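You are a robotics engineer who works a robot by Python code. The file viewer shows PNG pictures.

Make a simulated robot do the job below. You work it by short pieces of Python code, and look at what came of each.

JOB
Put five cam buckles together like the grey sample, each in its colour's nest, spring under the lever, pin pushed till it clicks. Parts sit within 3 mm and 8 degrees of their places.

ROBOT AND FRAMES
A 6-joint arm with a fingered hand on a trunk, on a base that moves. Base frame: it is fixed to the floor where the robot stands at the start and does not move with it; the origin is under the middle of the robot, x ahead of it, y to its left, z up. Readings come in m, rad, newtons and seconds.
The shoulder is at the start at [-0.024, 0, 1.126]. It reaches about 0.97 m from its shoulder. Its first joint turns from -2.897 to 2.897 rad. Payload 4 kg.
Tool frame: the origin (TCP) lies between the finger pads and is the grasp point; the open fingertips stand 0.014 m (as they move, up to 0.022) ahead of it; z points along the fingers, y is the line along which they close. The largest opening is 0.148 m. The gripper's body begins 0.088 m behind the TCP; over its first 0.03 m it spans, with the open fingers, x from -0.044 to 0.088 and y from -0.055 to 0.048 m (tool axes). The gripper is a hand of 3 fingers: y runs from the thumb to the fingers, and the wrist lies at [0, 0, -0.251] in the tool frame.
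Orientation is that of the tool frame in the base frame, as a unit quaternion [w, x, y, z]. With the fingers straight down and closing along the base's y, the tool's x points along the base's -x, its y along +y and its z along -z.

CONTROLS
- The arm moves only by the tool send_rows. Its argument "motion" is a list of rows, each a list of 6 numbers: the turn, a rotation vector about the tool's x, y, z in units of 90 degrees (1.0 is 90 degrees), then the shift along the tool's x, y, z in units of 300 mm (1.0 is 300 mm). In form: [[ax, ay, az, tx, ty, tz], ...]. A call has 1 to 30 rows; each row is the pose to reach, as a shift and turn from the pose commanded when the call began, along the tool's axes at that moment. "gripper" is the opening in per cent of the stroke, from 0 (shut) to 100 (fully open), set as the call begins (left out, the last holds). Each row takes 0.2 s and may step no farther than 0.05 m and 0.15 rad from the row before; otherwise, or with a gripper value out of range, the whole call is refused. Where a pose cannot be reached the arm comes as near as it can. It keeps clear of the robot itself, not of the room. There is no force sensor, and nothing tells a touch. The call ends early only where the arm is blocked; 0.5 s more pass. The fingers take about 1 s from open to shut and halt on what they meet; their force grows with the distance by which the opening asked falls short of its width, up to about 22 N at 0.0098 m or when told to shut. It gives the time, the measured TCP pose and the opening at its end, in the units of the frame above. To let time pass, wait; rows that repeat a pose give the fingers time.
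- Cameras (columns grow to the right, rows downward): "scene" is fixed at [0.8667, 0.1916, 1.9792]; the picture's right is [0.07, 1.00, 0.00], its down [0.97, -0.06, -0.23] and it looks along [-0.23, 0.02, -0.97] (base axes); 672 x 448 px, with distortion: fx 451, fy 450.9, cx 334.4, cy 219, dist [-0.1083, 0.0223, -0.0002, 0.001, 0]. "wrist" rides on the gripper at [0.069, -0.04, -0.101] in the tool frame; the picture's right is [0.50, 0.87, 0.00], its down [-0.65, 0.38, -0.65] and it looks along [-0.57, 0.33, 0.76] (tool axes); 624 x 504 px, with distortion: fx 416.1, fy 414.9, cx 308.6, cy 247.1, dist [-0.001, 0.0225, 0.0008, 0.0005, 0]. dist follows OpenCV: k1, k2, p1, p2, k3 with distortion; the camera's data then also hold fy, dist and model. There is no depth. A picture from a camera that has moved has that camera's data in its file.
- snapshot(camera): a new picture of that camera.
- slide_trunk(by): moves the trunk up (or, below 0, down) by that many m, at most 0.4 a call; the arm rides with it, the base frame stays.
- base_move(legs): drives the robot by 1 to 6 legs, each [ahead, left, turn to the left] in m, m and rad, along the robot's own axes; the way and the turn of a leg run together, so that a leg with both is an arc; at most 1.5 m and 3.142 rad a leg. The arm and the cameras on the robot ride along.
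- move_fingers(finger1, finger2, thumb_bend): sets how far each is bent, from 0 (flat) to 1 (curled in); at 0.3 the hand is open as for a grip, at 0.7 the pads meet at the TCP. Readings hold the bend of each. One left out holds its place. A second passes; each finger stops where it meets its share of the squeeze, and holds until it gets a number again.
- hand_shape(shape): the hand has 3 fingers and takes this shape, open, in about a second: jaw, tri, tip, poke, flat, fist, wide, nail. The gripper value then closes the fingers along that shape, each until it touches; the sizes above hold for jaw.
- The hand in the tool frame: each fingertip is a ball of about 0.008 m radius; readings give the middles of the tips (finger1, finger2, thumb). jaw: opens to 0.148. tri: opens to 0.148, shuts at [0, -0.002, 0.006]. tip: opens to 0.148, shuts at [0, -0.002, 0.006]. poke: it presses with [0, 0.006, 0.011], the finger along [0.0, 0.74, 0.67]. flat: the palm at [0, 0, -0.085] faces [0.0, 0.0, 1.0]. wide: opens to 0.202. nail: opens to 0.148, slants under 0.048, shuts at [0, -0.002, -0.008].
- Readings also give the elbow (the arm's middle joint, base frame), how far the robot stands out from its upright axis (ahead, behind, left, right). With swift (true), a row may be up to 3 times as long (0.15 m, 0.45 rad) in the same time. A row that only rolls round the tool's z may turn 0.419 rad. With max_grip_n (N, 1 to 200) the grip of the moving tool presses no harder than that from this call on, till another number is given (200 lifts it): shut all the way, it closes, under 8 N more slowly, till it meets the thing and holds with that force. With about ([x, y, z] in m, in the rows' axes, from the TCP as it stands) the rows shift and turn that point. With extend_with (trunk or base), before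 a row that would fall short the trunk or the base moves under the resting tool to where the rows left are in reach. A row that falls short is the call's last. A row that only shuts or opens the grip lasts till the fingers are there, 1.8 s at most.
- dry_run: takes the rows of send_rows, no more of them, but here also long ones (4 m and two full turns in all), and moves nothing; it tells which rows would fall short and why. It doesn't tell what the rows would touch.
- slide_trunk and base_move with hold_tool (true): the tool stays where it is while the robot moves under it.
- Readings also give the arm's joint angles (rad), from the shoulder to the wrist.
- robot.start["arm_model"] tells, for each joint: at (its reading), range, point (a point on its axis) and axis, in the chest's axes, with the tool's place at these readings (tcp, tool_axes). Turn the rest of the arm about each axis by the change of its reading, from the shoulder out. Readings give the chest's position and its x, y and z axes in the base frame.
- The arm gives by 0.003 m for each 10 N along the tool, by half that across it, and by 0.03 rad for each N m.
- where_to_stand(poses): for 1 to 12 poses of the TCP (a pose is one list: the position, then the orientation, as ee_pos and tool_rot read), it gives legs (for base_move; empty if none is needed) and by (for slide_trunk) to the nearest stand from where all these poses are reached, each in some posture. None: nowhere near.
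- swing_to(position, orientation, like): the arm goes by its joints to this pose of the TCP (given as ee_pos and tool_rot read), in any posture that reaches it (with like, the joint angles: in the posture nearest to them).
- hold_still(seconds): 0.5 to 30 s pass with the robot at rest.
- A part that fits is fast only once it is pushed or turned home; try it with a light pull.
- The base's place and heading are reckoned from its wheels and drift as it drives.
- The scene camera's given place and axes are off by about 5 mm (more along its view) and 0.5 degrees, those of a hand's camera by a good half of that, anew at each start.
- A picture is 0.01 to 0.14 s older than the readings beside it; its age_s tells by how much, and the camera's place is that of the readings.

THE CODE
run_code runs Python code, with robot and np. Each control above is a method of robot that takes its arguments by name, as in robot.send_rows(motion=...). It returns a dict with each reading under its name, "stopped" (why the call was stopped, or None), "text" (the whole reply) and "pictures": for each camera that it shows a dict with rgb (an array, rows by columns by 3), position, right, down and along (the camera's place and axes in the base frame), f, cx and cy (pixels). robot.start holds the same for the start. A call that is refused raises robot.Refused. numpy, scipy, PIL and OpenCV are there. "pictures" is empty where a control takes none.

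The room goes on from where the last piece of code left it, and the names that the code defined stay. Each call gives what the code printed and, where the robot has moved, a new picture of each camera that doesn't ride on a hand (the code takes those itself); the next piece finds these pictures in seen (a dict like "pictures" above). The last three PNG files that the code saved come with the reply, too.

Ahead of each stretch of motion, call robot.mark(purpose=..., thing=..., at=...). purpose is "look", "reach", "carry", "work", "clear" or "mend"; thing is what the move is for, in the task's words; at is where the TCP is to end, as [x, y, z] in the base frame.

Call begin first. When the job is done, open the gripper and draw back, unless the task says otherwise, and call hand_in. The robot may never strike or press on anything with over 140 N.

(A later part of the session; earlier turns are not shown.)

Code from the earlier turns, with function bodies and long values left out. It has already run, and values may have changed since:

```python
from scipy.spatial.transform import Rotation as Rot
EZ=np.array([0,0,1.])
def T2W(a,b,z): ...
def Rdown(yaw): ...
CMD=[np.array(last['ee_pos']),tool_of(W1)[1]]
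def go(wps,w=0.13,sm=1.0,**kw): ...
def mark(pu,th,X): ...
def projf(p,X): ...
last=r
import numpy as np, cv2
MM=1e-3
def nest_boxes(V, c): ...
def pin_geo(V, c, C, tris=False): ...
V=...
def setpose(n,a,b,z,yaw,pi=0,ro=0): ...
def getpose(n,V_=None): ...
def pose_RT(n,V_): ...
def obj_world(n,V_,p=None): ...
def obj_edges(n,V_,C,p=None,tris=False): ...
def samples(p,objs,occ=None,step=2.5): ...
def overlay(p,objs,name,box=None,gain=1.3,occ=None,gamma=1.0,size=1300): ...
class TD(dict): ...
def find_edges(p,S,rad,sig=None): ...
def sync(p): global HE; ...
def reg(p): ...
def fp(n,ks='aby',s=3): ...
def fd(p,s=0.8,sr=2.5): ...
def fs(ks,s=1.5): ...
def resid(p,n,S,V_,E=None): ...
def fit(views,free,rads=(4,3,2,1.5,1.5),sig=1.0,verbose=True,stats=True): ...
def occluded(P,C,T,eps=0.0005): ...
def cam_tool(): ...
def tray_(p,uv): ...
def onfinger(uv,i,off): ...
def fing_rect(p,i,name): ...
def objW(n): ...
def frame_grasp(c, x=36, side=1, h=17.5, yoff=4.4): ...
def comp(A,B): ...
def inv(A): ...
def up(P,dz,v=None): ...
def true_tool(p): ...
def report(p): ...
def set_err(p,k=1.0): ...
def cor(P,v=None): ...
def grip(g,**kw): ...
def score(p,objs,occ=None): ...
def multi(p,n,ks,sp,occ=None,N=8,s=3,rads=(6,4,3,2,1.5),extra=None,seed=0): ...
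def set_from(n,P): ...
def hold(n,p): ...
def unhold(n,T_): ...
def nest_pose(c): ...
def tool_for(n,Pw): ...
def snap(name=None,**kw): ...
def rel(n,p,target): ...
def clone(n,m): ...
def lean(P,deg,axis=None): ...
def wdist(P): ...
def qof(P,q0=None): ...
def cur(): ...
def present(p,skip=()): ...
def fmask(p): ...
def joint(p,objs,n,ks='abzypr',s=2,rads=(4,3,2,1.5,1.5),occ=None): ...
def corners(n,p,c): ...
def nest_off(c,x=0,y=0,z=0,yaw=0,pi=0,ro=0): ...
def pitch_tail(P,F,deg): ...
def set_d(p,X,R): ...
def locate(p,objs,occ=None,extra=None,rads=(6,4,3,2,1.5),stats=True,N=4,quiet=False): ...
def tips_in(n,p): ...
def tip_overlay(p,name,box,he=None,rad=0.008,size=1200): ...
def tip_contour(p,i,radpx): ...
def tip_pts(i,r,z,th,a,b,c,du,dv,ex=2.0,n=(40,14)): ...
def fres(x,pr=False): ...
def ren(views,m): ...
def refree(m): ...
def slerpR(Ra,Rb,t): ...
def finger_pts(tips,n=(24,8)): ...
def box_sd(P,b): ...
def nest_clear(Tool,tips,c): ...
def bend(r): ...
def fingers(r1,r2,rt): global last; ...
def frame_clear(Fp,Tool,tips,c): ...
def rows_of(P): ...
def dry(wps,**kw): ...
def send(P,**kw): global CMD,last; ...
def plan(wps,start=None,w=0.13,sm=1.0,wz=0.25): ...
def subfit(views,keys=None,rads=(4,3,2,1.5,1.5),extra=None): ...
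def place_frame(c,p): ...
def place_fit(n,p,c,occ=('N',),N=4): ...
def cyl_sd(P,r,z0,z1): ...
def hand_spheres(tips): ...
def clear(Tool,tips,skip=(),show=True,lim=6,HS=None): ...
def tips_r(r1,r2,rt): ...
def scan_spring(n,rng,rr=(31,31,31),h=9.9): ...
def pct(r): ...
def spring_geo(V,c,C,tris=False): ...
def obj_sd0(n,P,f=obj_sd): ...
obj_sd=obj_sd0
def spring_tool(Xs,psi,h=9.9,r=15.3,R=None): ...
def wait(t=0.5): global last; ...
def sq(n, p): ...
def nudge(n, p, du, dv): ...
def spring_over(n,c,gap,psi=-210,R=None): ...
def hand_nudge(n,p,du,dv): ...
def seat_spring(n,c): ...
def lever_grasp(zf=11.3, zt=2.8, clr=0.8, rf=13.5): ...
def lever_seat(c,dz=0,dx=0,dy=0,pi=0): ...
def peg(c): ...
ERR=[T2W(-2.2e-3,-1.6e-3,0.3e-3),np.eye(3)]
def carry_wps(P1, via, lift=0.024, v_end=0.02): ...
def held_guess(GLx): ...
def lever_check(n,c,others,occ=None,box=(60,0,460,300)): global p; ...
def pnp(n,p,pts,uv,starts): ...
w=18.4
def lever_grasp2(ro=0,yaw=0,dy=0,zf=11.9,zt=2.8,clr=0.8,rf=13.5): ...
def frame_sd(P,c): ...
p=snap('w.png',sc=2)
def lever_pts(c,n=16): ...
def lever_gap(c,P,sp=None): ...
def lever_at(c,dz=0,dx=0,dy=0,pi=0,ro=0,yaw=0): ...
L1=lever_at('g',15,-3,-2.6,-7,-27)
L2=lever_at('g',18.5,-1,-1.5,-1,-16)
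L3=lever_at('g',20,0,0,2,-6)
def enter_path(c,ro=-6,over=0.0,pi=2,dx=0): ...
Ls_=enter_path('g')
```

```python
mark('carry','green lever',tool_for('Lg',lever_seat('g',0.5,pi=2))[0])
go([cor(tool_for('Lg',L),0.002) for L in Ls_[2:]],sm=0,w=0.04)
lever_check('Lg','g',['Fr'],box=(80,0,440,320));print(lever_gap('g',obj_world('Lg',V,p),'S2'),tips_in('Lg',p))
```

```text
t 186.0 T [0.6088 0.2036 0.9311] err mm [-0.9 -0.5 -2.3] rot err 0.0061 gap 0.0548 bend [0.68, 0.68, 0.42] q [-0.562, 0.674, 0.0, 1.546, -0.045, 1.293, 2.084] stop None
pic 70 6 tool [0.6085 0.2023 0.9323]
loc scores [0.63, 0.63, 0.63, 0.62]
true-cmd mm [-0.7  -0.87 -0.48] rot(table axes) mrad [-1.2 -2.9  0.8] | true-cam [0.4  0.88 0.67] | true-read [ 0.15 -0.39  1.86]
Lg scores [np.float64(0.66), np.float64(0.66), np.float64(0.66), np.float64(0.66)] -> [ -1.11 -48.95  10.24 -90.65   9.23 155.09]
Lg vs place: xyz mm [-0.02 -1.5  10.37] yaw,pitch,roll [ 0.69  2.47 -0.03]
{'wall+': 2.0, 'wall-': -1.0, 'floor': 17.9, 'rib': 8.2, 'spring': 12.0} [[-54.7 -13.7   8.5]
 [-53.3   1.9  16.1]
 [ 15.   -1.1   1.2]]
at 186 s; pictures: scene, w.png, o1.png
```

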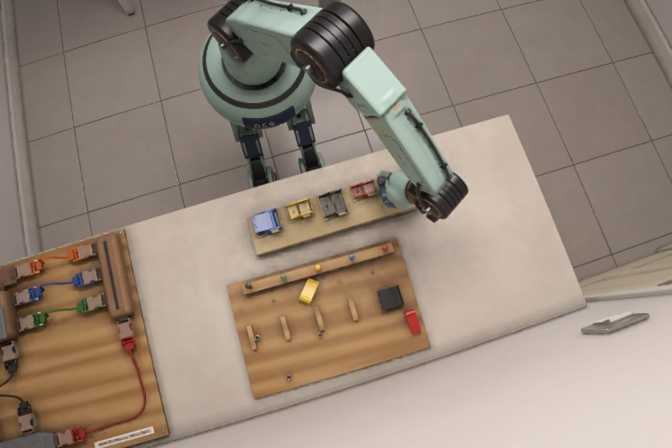

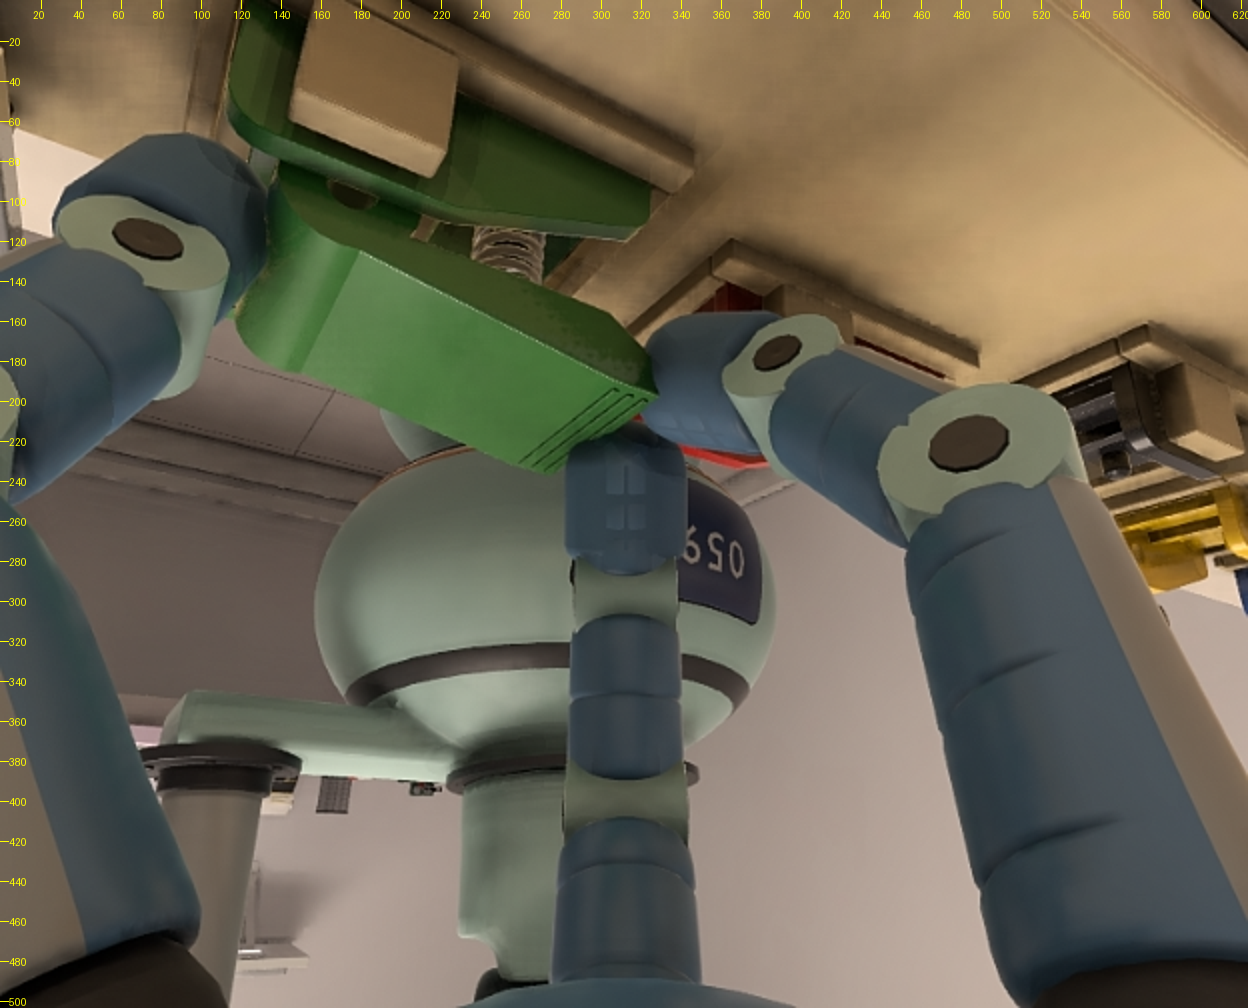

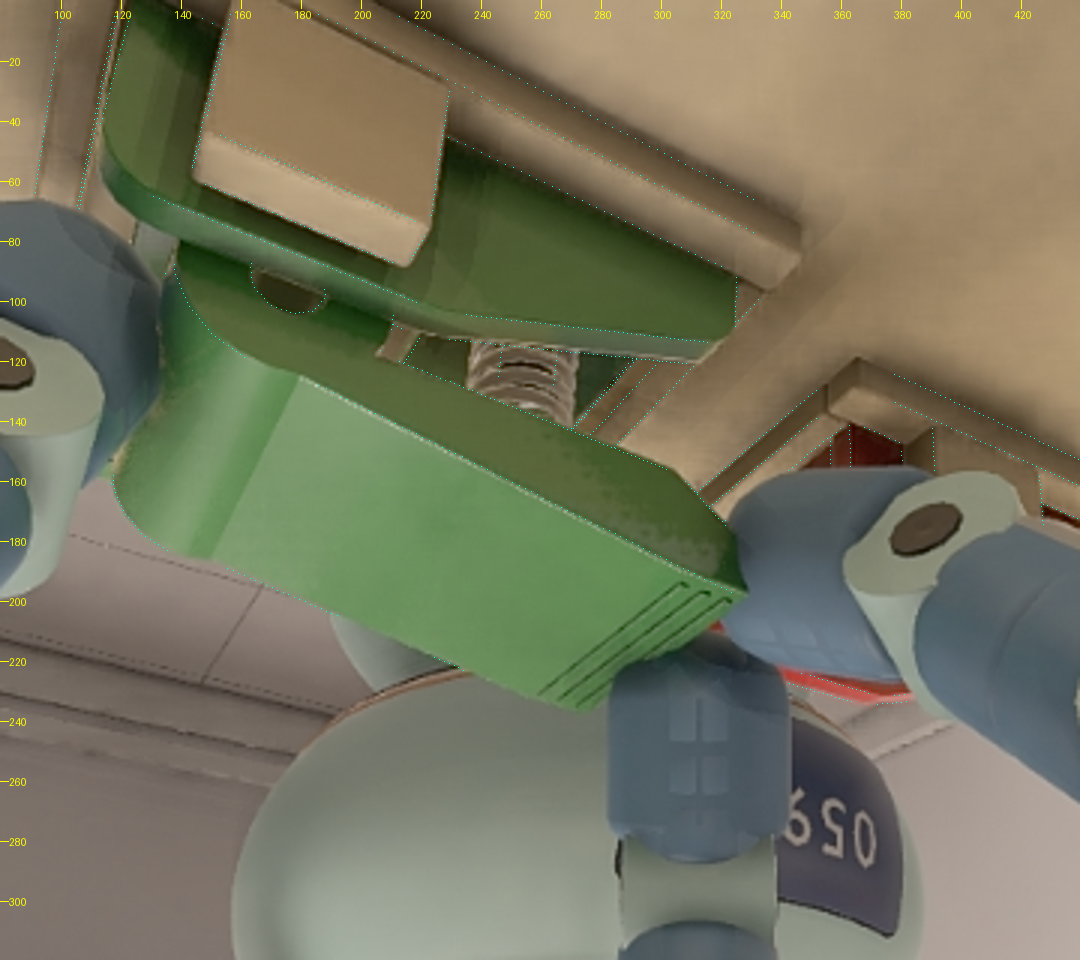

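```python
set_err(p)
G=tool_for('Lg',lever_at('g',0.6,-0.2,-0.2,2))
clear(G,np.array(last['fingertips']));clear(G,tips_r(18,18,66.5))
go([cor(tool_for('Lg',lever_at('g',8,-0.2,-0.2,2)),0.002),cor(G,0.0025)],sm=0)
lever_check('Lg','g',['Fr'],box=(80,0,440,320));print(lever_gap('g',obj_world('Lg',V,p),'S2'),tips_in('Lg',p))
```

```text
[(0.6, 'Fg', 'th'), (2.3, 'N', 'th'), (2.7, 'Ls', 'thk'), (3.9, 'Ls', 'th'), (4.5, 'Fr', 'f1')]
[(0.9, 'Ls', 'thk'), (1.5, 'Fg', 'th'), (1.6, 'Ls', 'th'), (1.8, 'N', 'th')]
t 187.3 T [0.6076 0.2019 0.9216] err mm [-0.1 -1.7 -1.7] rot err 0.0075 gap 0.0546 bend [0.68, 0.68, 0.42] q [-0.557, 0.682, 0.0, 1.564, -0.035, 1.26, 2.089] stop None
pic 71 6 tool [0.6063 0.2018 0.9222]
loc scores [0.69, 0.69, 0.69, 0.69]
true-cmd mm [-1.27 -0.78 -0.76] rot(table axes) mrad [-3.3 -1.  -3.2] | true-cam [0.17 1.04 0.29] | true-read [-1.13  0.94  0.92]
Lg scores [np.float64(0.8), np.float64(0.8), np.float64(0.8), np.float64(0.64)] -> [ -0.76 -49.15  10.01 -90.74   9.07 154.6 ]
Lg vs place: xyz mm [ 0.12 -0.18  0.26] yaw,pitch,roll [-0.07  2.22 -0.37]
{'wall+': 0.7, 'wall-': 0.4, 'floor': 11.7, 'rib': 0.6, 'spring': 1.8} [[-55.  -13.3   8.3]
 [-53.6   2.3  16. ]
 [ 13.   -2.    1.1]]
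at 187 s; pictures: scene, w.png, o1.png
```

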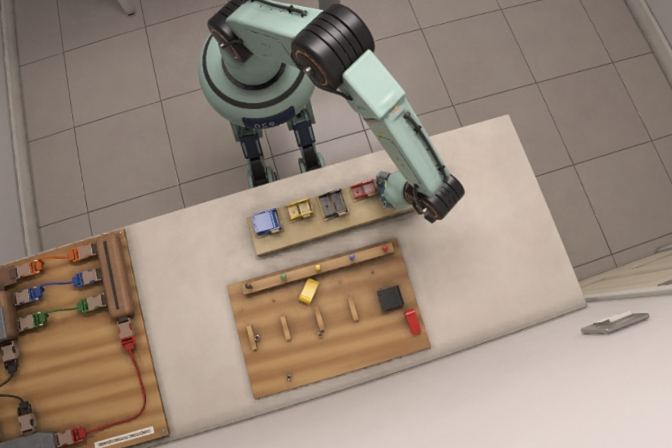

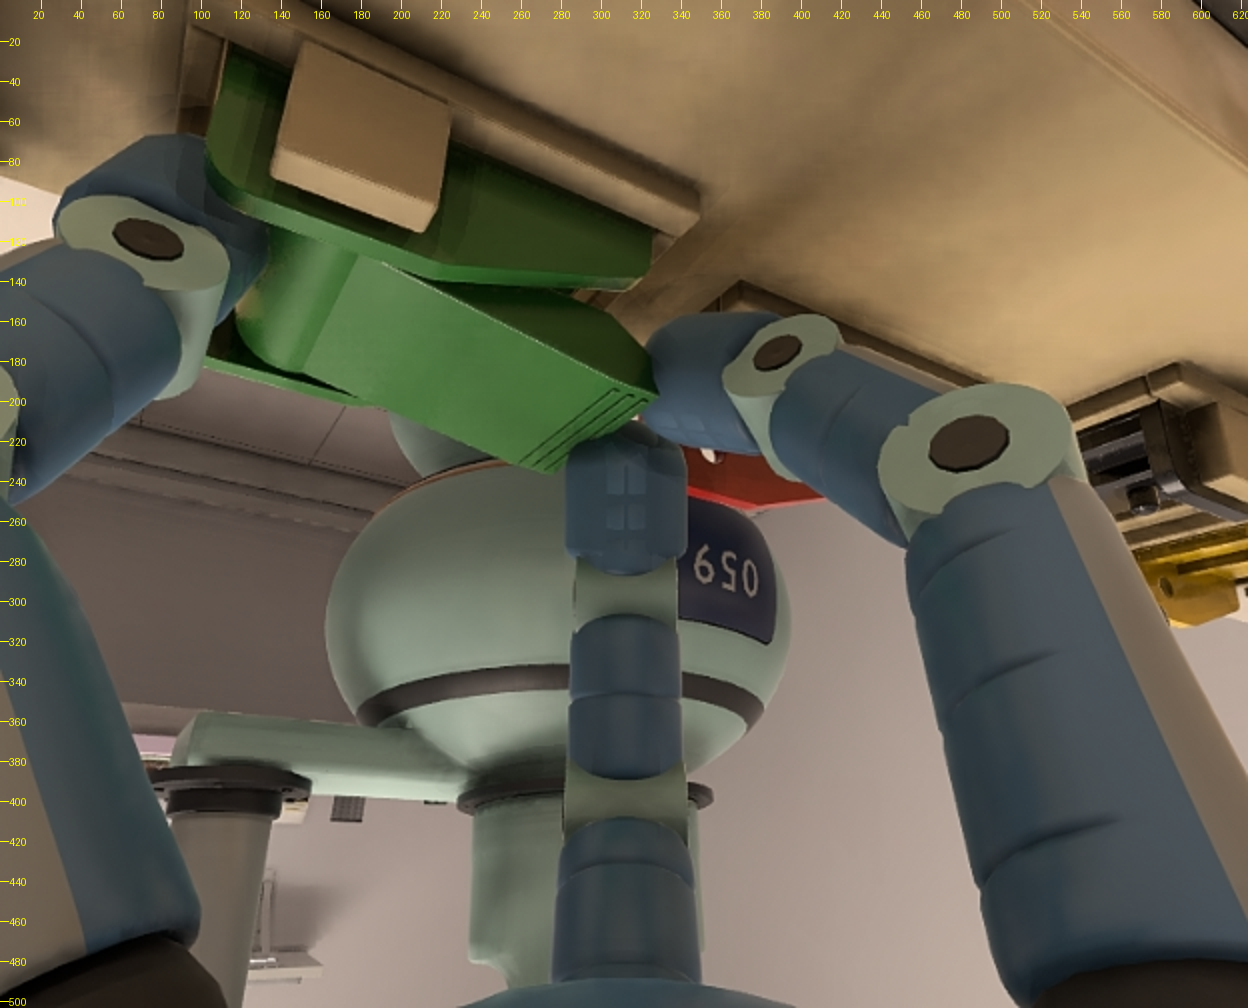

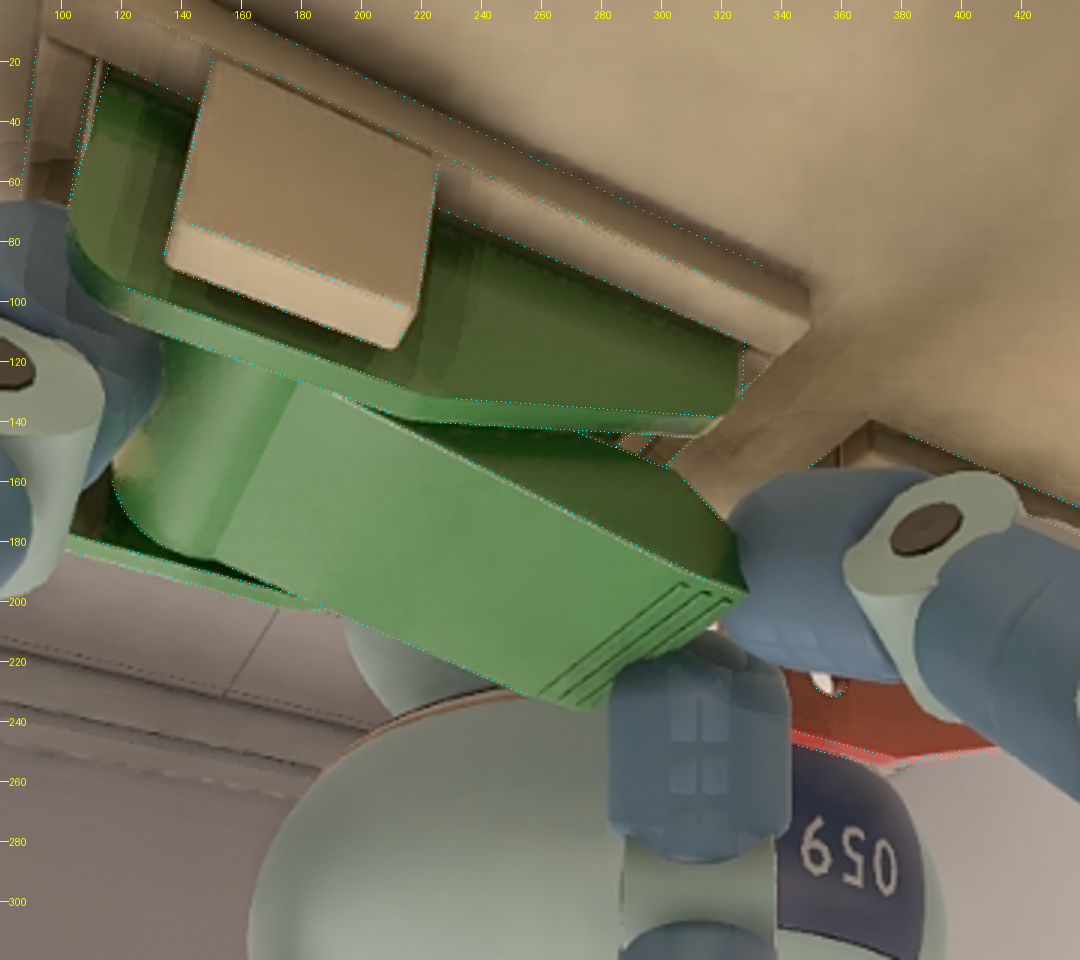

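```python
Trel=true_tool(p)
mark('clear','green lever',CMD[0]+EZ*0.035)
fingers(18.5,18.5,64)
unhold('Lg',Trel)
R1=slerpR(CMD[1],Rdown(-180),0.6)
go([up(CMD,0.012,0.004),(CMD[0]+EZ*0.036,R1,0.012)],sm=0,max_grip_n=30)
p=snap('w.png',sc=2)
locate(p,['Fg','N','Fr'],['Lg'],extra=fp('Fg','aby',0.7))
multi(p,'Lg','abzyp',[.3,.5,.3,.5,1],occ=['Fg'],N=5,s=1.5,rads=(4,3,2,1.5))
rel('Lg',p,lever_seat('g',0))
overlay(p,['Fg','Lg','N'],'o1.png',box=(90,0,400,280),gamma=0.6,gain=1.1)
scan_spring('S3',range(-240,-59,15),rr=(19,31,19),h=10.7)
```

```text
t 188.6 T [0.6077 0.2017 0.9215] err mm [-0.1 -1.9 -1.8] rot err 0.0066 gap 0.0645 bend [0.64, 0.64, 0.4] q [-0.557, 0.681, 0.0, 1.566, -0.033, 1.258, 2.087] stop None
[[15.9, 9.8, 6.3], [-15.9, 8.8, 6.5], [-0.4, -68.4, 5.3]]
t 190.3 T [0.6056 0.2046 0.9567] err mm [-2.2  0.9 -2.6] rot err 0.0039 gap 0.0625 bend [0.64, 0.64, 0.41] q [-0.574, 0.442, 0.0, 1.819, -0.059, 0.96, 2.129] stop None
pic 72 6 tool [0.605  0.2037 0.9591]
72:Fg n210 in0.28 r0.62; 72:N n612 in0.75 r0.32; 72:Fr n98 in0.97 r0.29;
Fg a=598.94(0.10) b=235.83(0.08) y=88.97(0.21)
d72 0=0.28(0.09) 1=0.55(0.06) 2=-0.36(0.09) 3=1.13(0.81) 4=-1.38(1.50) 5=0.19(0.47)
loc scores [0.69, 0.57, 0.43, 0.39]
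true-cmd mm [-2.33  0.56 -0.51] rot(table axes) mrad [ 5.4 -1.2  1.5] | true-cam [ 0.4   0.46 -0.36] | true-read [-0.15 -0.38  2.08]
Lg scores [np.float64(0.72), np.float64(0.71), np.float64(0.71), np.float64(0.7), np.float64(0.7)] -> [597.39 249.25 904.35  91.52  -0.4   -0.37]
Lg vs place: xyz mm [ 0.39  1.79 -0.17] yaw,pitch,roll [ 2.55 -0.4  -0.37]
S3 [(-240, -2.5, 'T', 'f2'), (-225, -4.9, 'T', 'f2'), (-210, -3.5, 'T', 'f2'), (-195, 0.6, 'T', 'th'), (-180, -2.5, 'T', 'th'), (-165, -3.6, 'T', 'th'), (-150, -5.5, 'T', 'th'), (-135, -5.3, 'T', 'th'), (-120, -5.1, 'T', 'th'), (-105, -3.0, 'T', 'th'), (-90, -0.2, 'T', 'th'), (-75, 3.1, 'T', 'f1'), (-60, 3.1, 'T', 'f1')]
at 190 s; pictures: scene, w.png, o1.png
```

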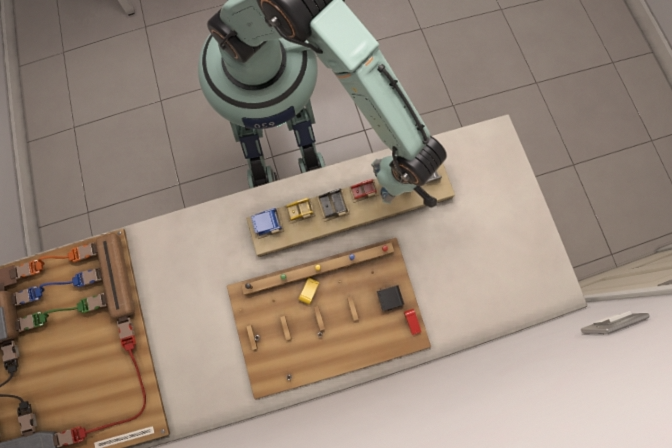

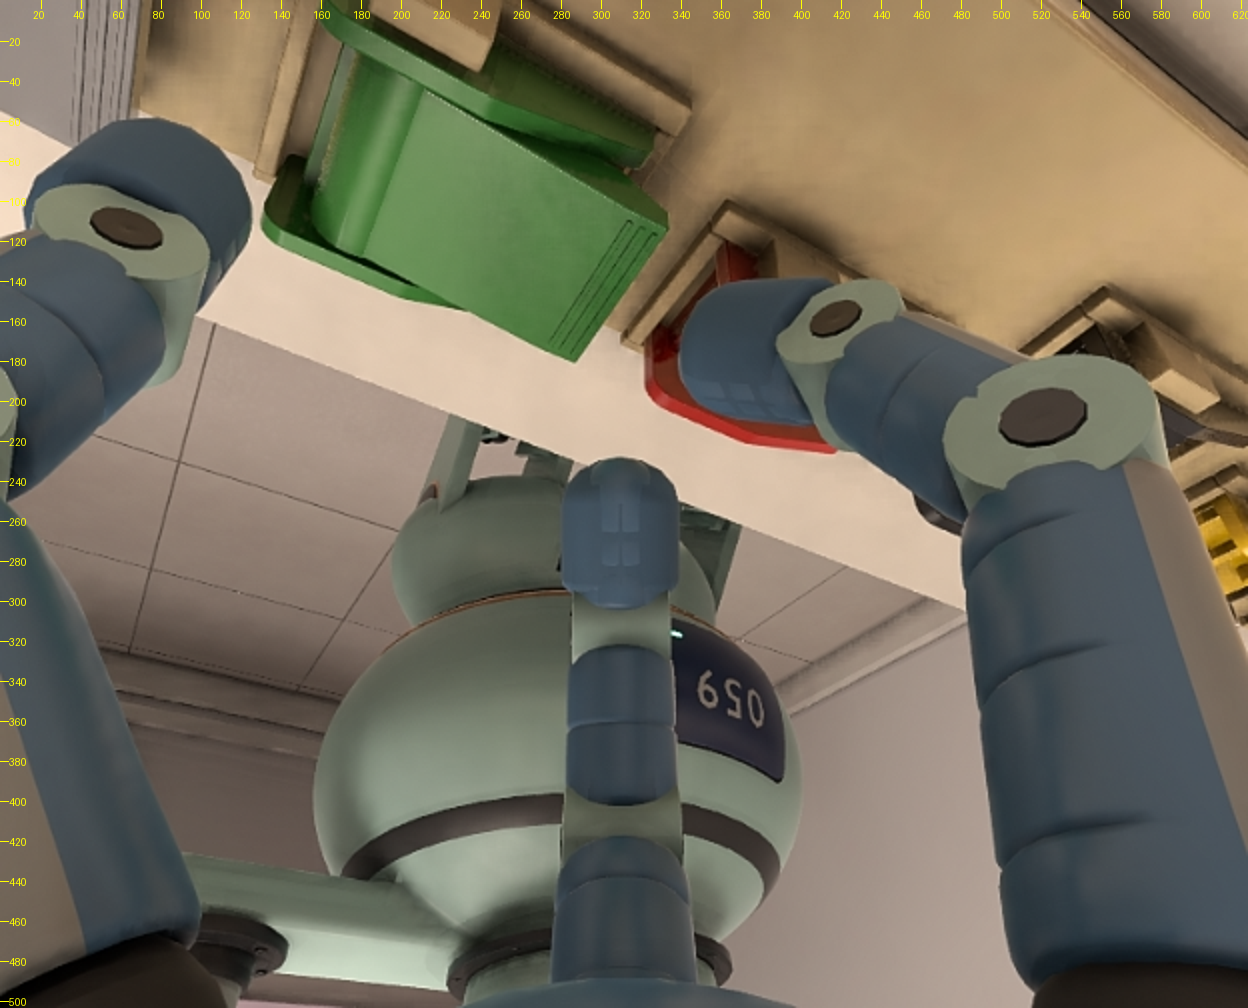

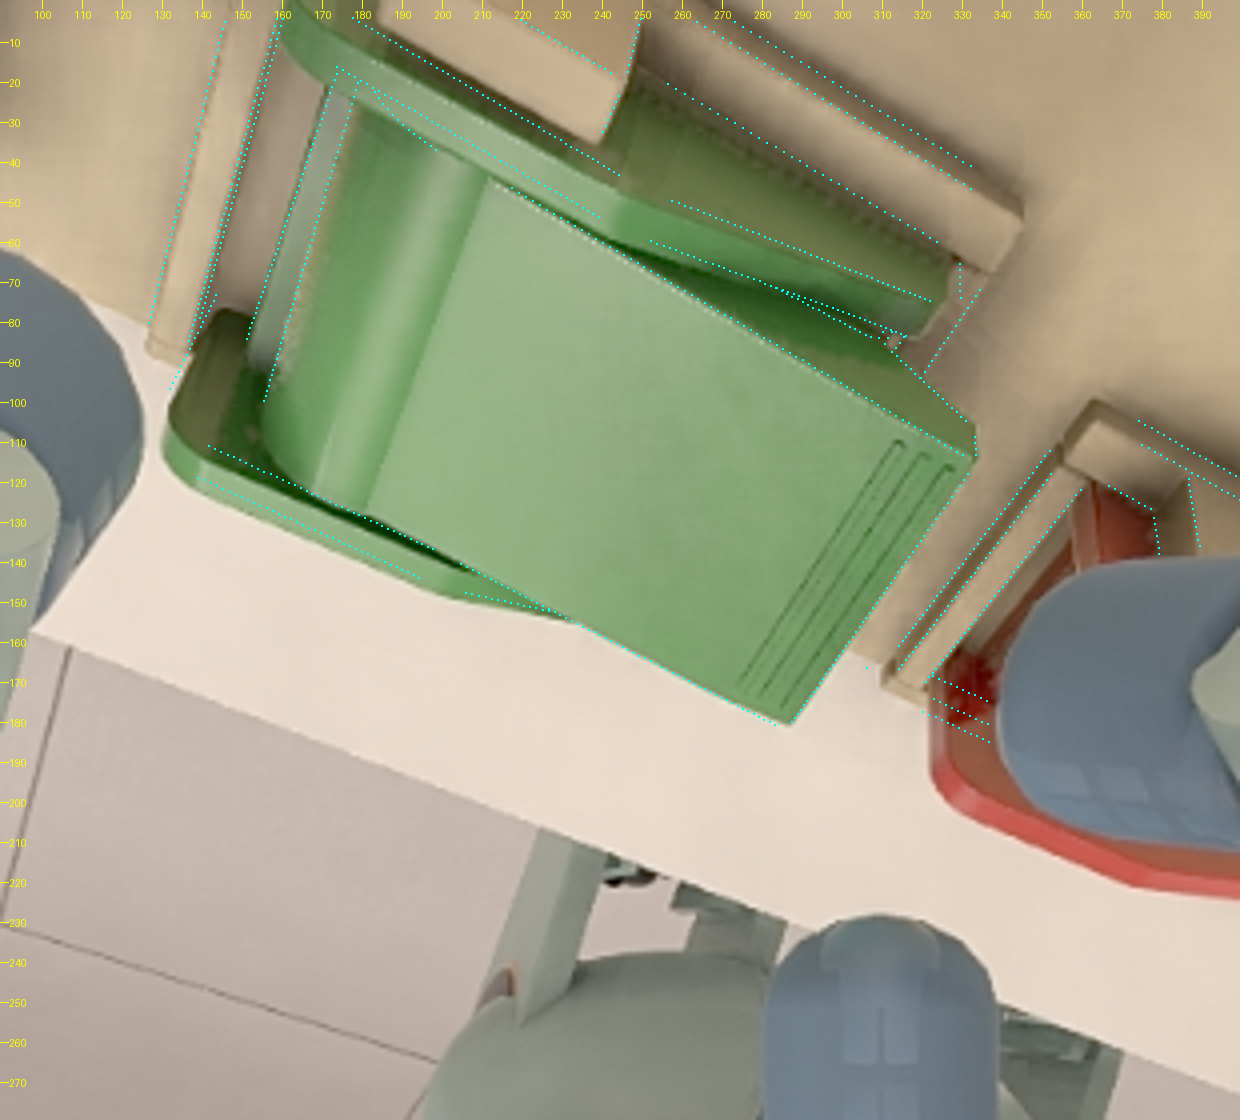

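```python
setpose('Fg',597.7,236.4,891.52,91.3)
multi(p,'Fg','aby',[0.4,0.5,0.5],occ=['Lg','N'],N=6,s=1.5,rads=(3,2,1.5))
multi(p,'Lg','abzyp',[.2,.3,.2,.3,.5],occ=['Fg'],N=3,s=1.5,rads=(2,1.5))
rel('Lg',p,lever_seat('g',0));rel('Fg',p,nest_pose('g'))
overlay(p,['Fg','Lg','N'],'o1.png',box=(90,0,400,280),gamma=0.6,gain=1.1)
scan_spring('S3',range(-205,-184,3),rr=(19,31,19),h=10.7)
scan_spring('S3',range(-205,-184,3),rr=(19,40,18),h=10.7)
scan_spring('S3',range(-90,-40,10),rr=(19,31,19),h=10.7)
```

```text
Fg scores [np.float64(0.74), np.float64(0.74), np.float64(0.73), np.float64(0.73), np.float64(0.73), np.float64(0.68)] -> [597.81 236.19 891.52  90.61   0.     0.  ]
Lg scores [np.float64(0.78), np.float64(0.77), np.float64(0.77)] -> [597.33 249.24 904.38  91.46  -0.74  -0.37]
Lg vs place: xyz mm [ 0.06  0.34 -0.14] yaw,pitch,roll [ 0.85 -0.74 -0.37]
Fg vs place: xyz mm [-0.39  0.1  -0.  ] yaw,pitch,roll [0.28 0.   0.  ]
S3 [(-205, -1.4, 'T', 'f2'), (-202, -0.1, 'T', 'f2'), (-199, 1.3, 'T', 'th'), (-196, 0.7, 'T', 'th'), (-193, 0.3, 'T', 'th'), (-190, -0.3, 'T', 'th'), (-187, -0.9, 'T', 'th')]
S3 [(-205, -0.7, 'T', 'f2'), (-202, 1.1, 'T', 'th'), (-199, 0.4, 'T', 'th'), (-196, -0.2, 'T', 'th'), (-193, -0.7, 'T', 'th'), (-190, -0.7, 'T', 'th'), (-187, -1.1, 'T', 'th')]
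S3 [(-90, -0.2, 'T', 'th'), (-80, 2.6, 'T', 'th'), (-70, 3.1, 'T', 'f1'), (-60, 3.1, 'T', 'f1'), (-50, 3.0, 'T', 'f1')]
at 190 s; pictures: o1.png
```

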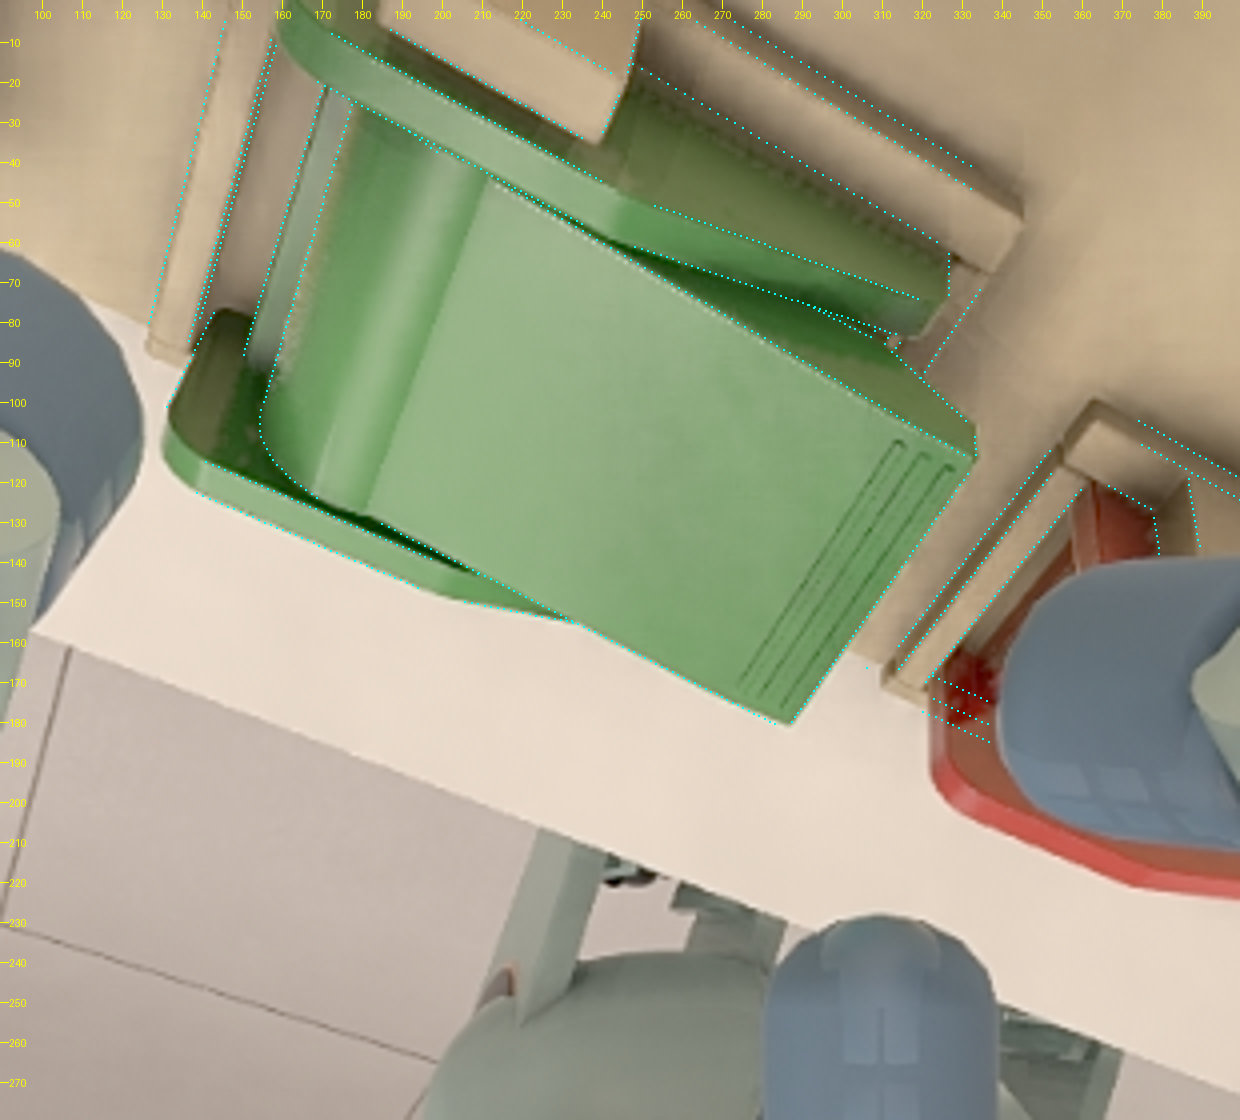

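```python
ERR[0],ERR[1]=[T2W(-1.5e-3,-2.2e-3,1.2e-3),np.eye(3)]
psi=-74
G=spring_tool(objW('S3')[0],psi,10.7);print(qof(G),wdist(G));clear(G,tips_r(19,34,19),('S3',))
mark('reach','spring',G[0])
R0=CMD[1]
go([(T2W(0.70,0.125,0.972),slerpR(R0,G[1],0.35)),(T2W(0.82,0.01,0.962),slerpR(R0,G[1],0.8)),cor(up(G,0.026),0.03)],w=0.14,gripper=pct(19),max_grip_n=30)
fingers(19,34,19)
p=snap('w.png',sc=2)
locate(p,['T'])
overlay(p,['T','S3','S5'],'o1.png',box=(0,0,624,504))
```

```text
(array([ 0.01,  1.03,  0.  ,  0.83,  0.  ,  1.16, -0.34]), np.float64(0.0)) 0.6902
[(1.1, 'T', 'f1'), (1.9, 'T', 'f2'), (2.7, 'T', 'th')]
t 194.0 T [ 0.9063 -0.0597  0.9097] err mm [-1.2 -2.2 -1.2] rot err 0.0041 gap 0.0225 bend [0.64, 0.64, 0.64] q [0.01, 0.995, 0.0, 0.824, 0.002, 1.189, -0.337] stop None
t 194.9 T [ 0.9061 -0.0596  0.9098] err mm [-1.4 -2.1 -1.1] rot err 0.0045 gap 0.0184 bend [0.64, 0.55, 0.64] q [0.009, 0.991, 0.0, 0.829, 0.0, 1.185, -0.335] stop None
[[16.4, 10.1, 5.6], [-29.8, 17.9, 6.2], [0.4, -19.4, 6.4]]
pic 73 6 tool [ 0.9054 -0.0606  0.9116]
73:T n325 in0.84 r0.21;
d73 0=0.18(0.10) 1=0.37(0.05) 2=-0.44(0.14) 3=-0.71(1.02) 4=-0.04(0.96) 5=-1.85(0.96)
loc scores [0.74, 0.74, 0.74, 0.74]
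true-cmd mm [-1.8  -2.79  0.3 ] rot(table axes) mrad [ 0.3 -2.4  2. ] | true-cam [ 0.26  0.32 -0.44] | true-read [-0.39 -0.72  1.35]
at 195 s; pictures: scene, w.png, o1.png
```

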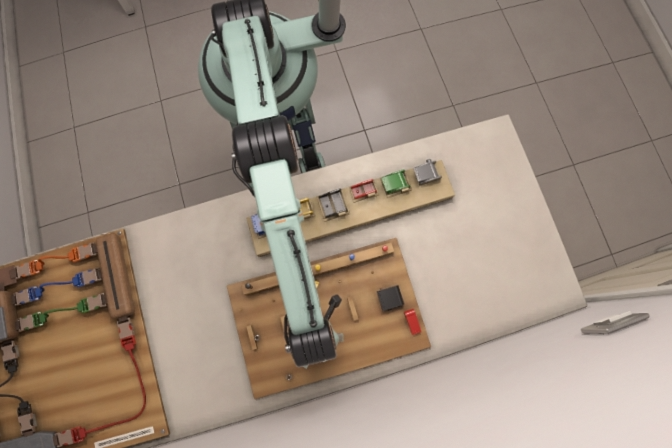

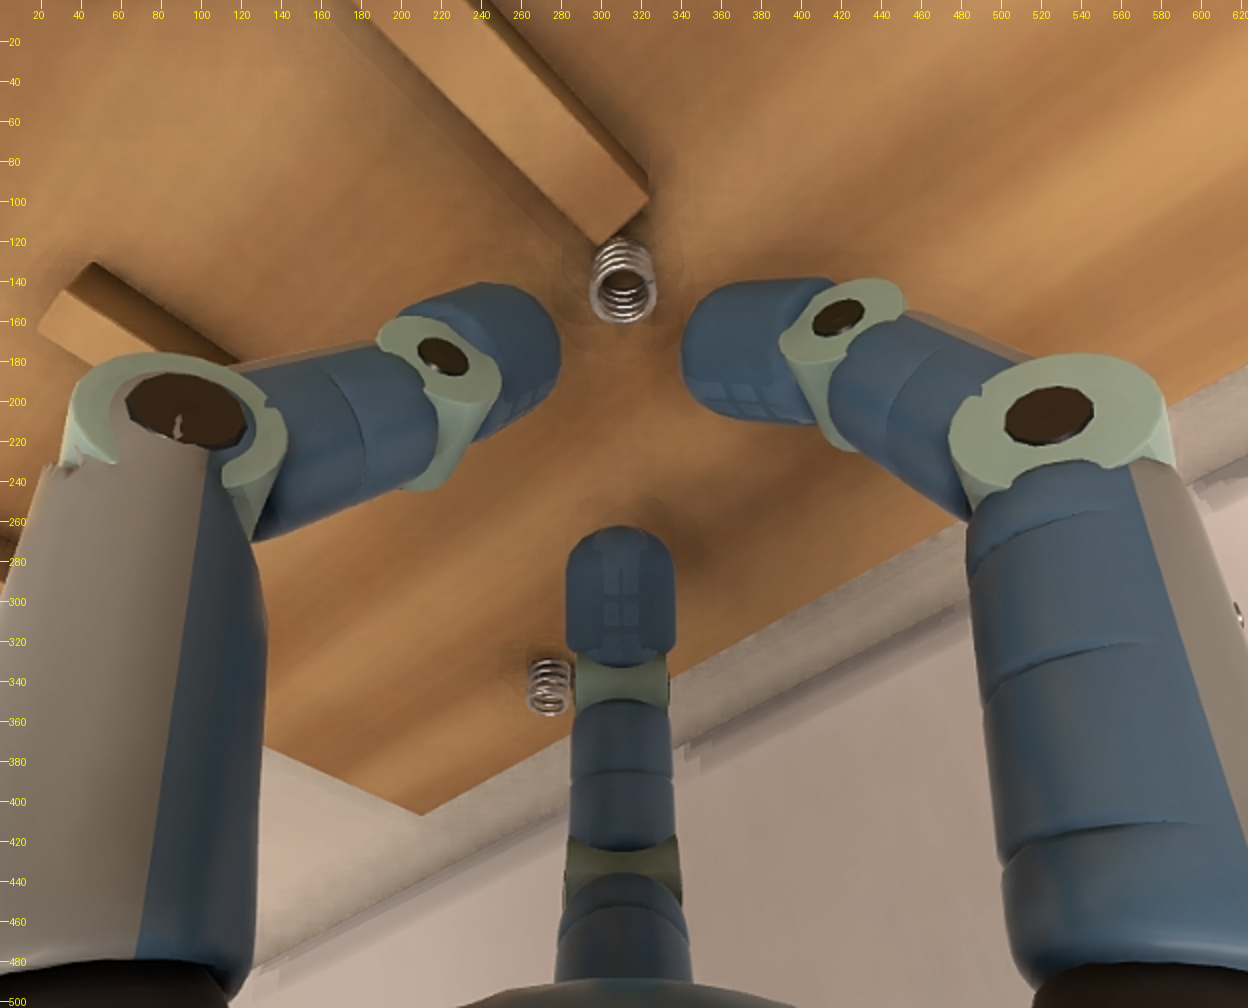

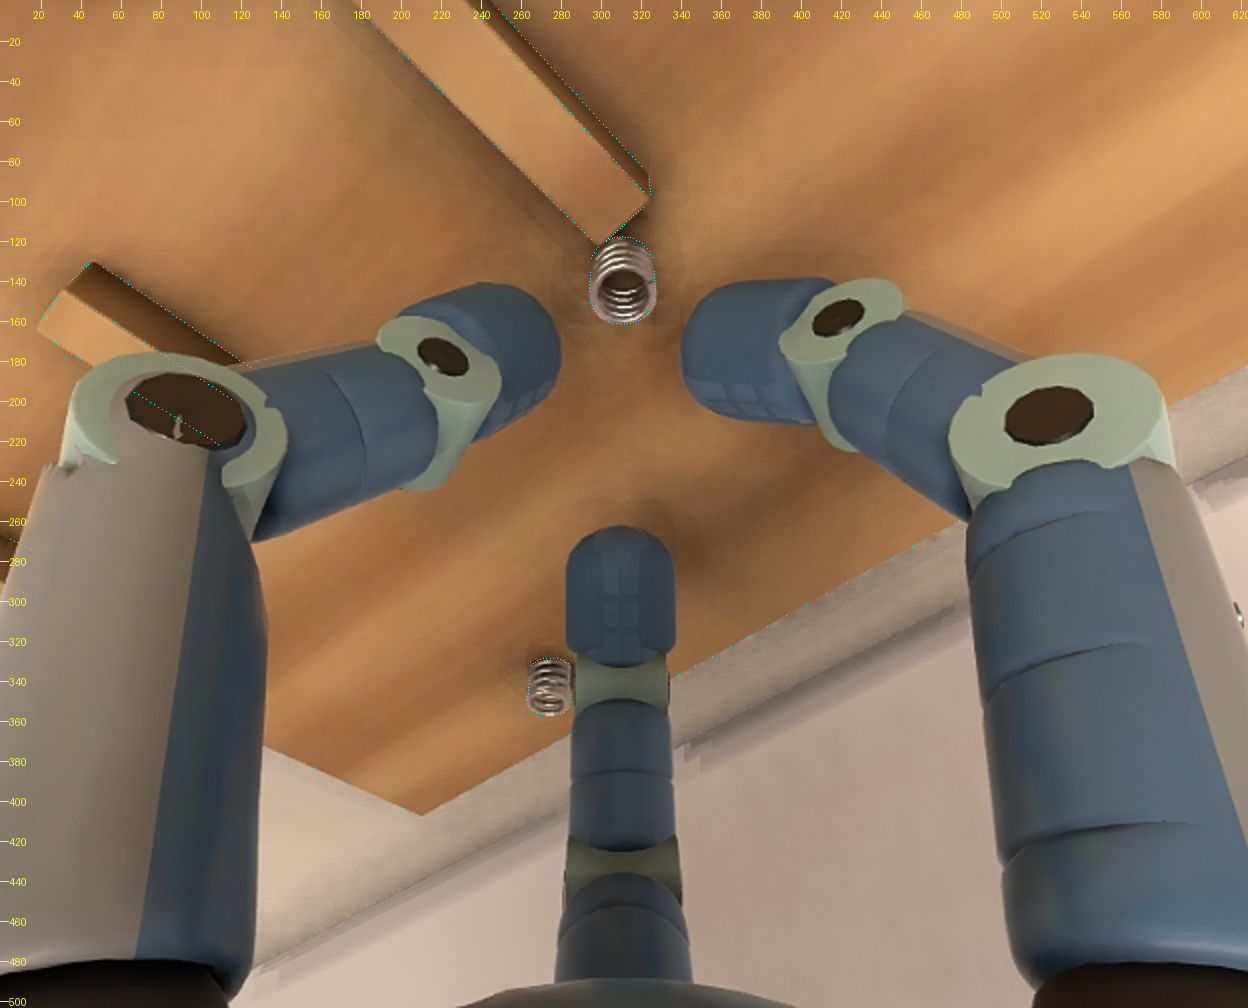

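```python
def pinch_spring(n,G,occ=[],objs=['T']):
    global p
    go([cor(up(G,0.008),0.009),cor(G,0.004)],sm=0,max_grip_n=5)
    fingers(11.5,None,11.5)
    p=snap('w.png',sc=2)
    locate(p,objs,stats=False)
    t,R=obj_world(n,V,p);uv=projf(p,t+EZ*0.006)[0];nudge(n,p,314-uv[0],183-uv[1])
    multi(p,n,'ab',0.4,N=6,s=1,rads=(3,2,1.5))
    overlay(p,[n],'o1.png',box=(260,130,370,240),gamma=0.7)
multi(p,'S3','ab',0.3,N=3,s=1,rads=(2,1.5))
set_err(p)
G=spring_tool(objW('S3')[0],psi,10.7)
pinch_spring('S3',G)
```

```text
S3 scores [np.float64(0.49), np.float64(0.47), np.float64(0.47)] -> [900.38 -54.34   0.     0.     0.     0.  ]
t 196.2 T [ 0.9062 -0.0579  0.8852] err mm [-1.5 -1.  -0.6] rot err 0.0073 gap 0.0184 bend [0.64, 0.55, 0.64] q [0.009, 1.03, 0.0, 0.826, 0.0, 1.152, -0.335] stop None
t 197.5 T [ 0.9062 -0.0579  0.8852] err mm [-1.5 -1.  -0.6] rot err 0.0073 gap 0.0096 bend [0.66, 0.55, 0.68] q [0.009, 1.03, 0.0, 0.826, 0.0, 1.152, -0.335] stop None
[[13.0, 7.4, 7.0], [-31.8, 18.3, 5.7], [-0.1, -12.6, 6.1]]
pic 74 6 tool [ 0.907  -0.0591  0.8867]
loc scores [0.79, 0.79, 0.79, 0.79]
true-cmd mm [-0.92 -2.99  0.71] rot(table axes) mrad [ 1.4 -5.9  4.3] | true-cam [-0.24 -0.71 -0.26] | true-read [ 0.57 -1.99  1.27]
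S3 scores [np.float64(0.31), np.float64(0.3), np.float64(0.27), np.float64(0.26), np.float64(0.25), np.float64(0.24)] -> [903.65 -54.6    0.     0.     0.     0.  ]
at 197 s; pictures: scene, w.png, o1.png
```

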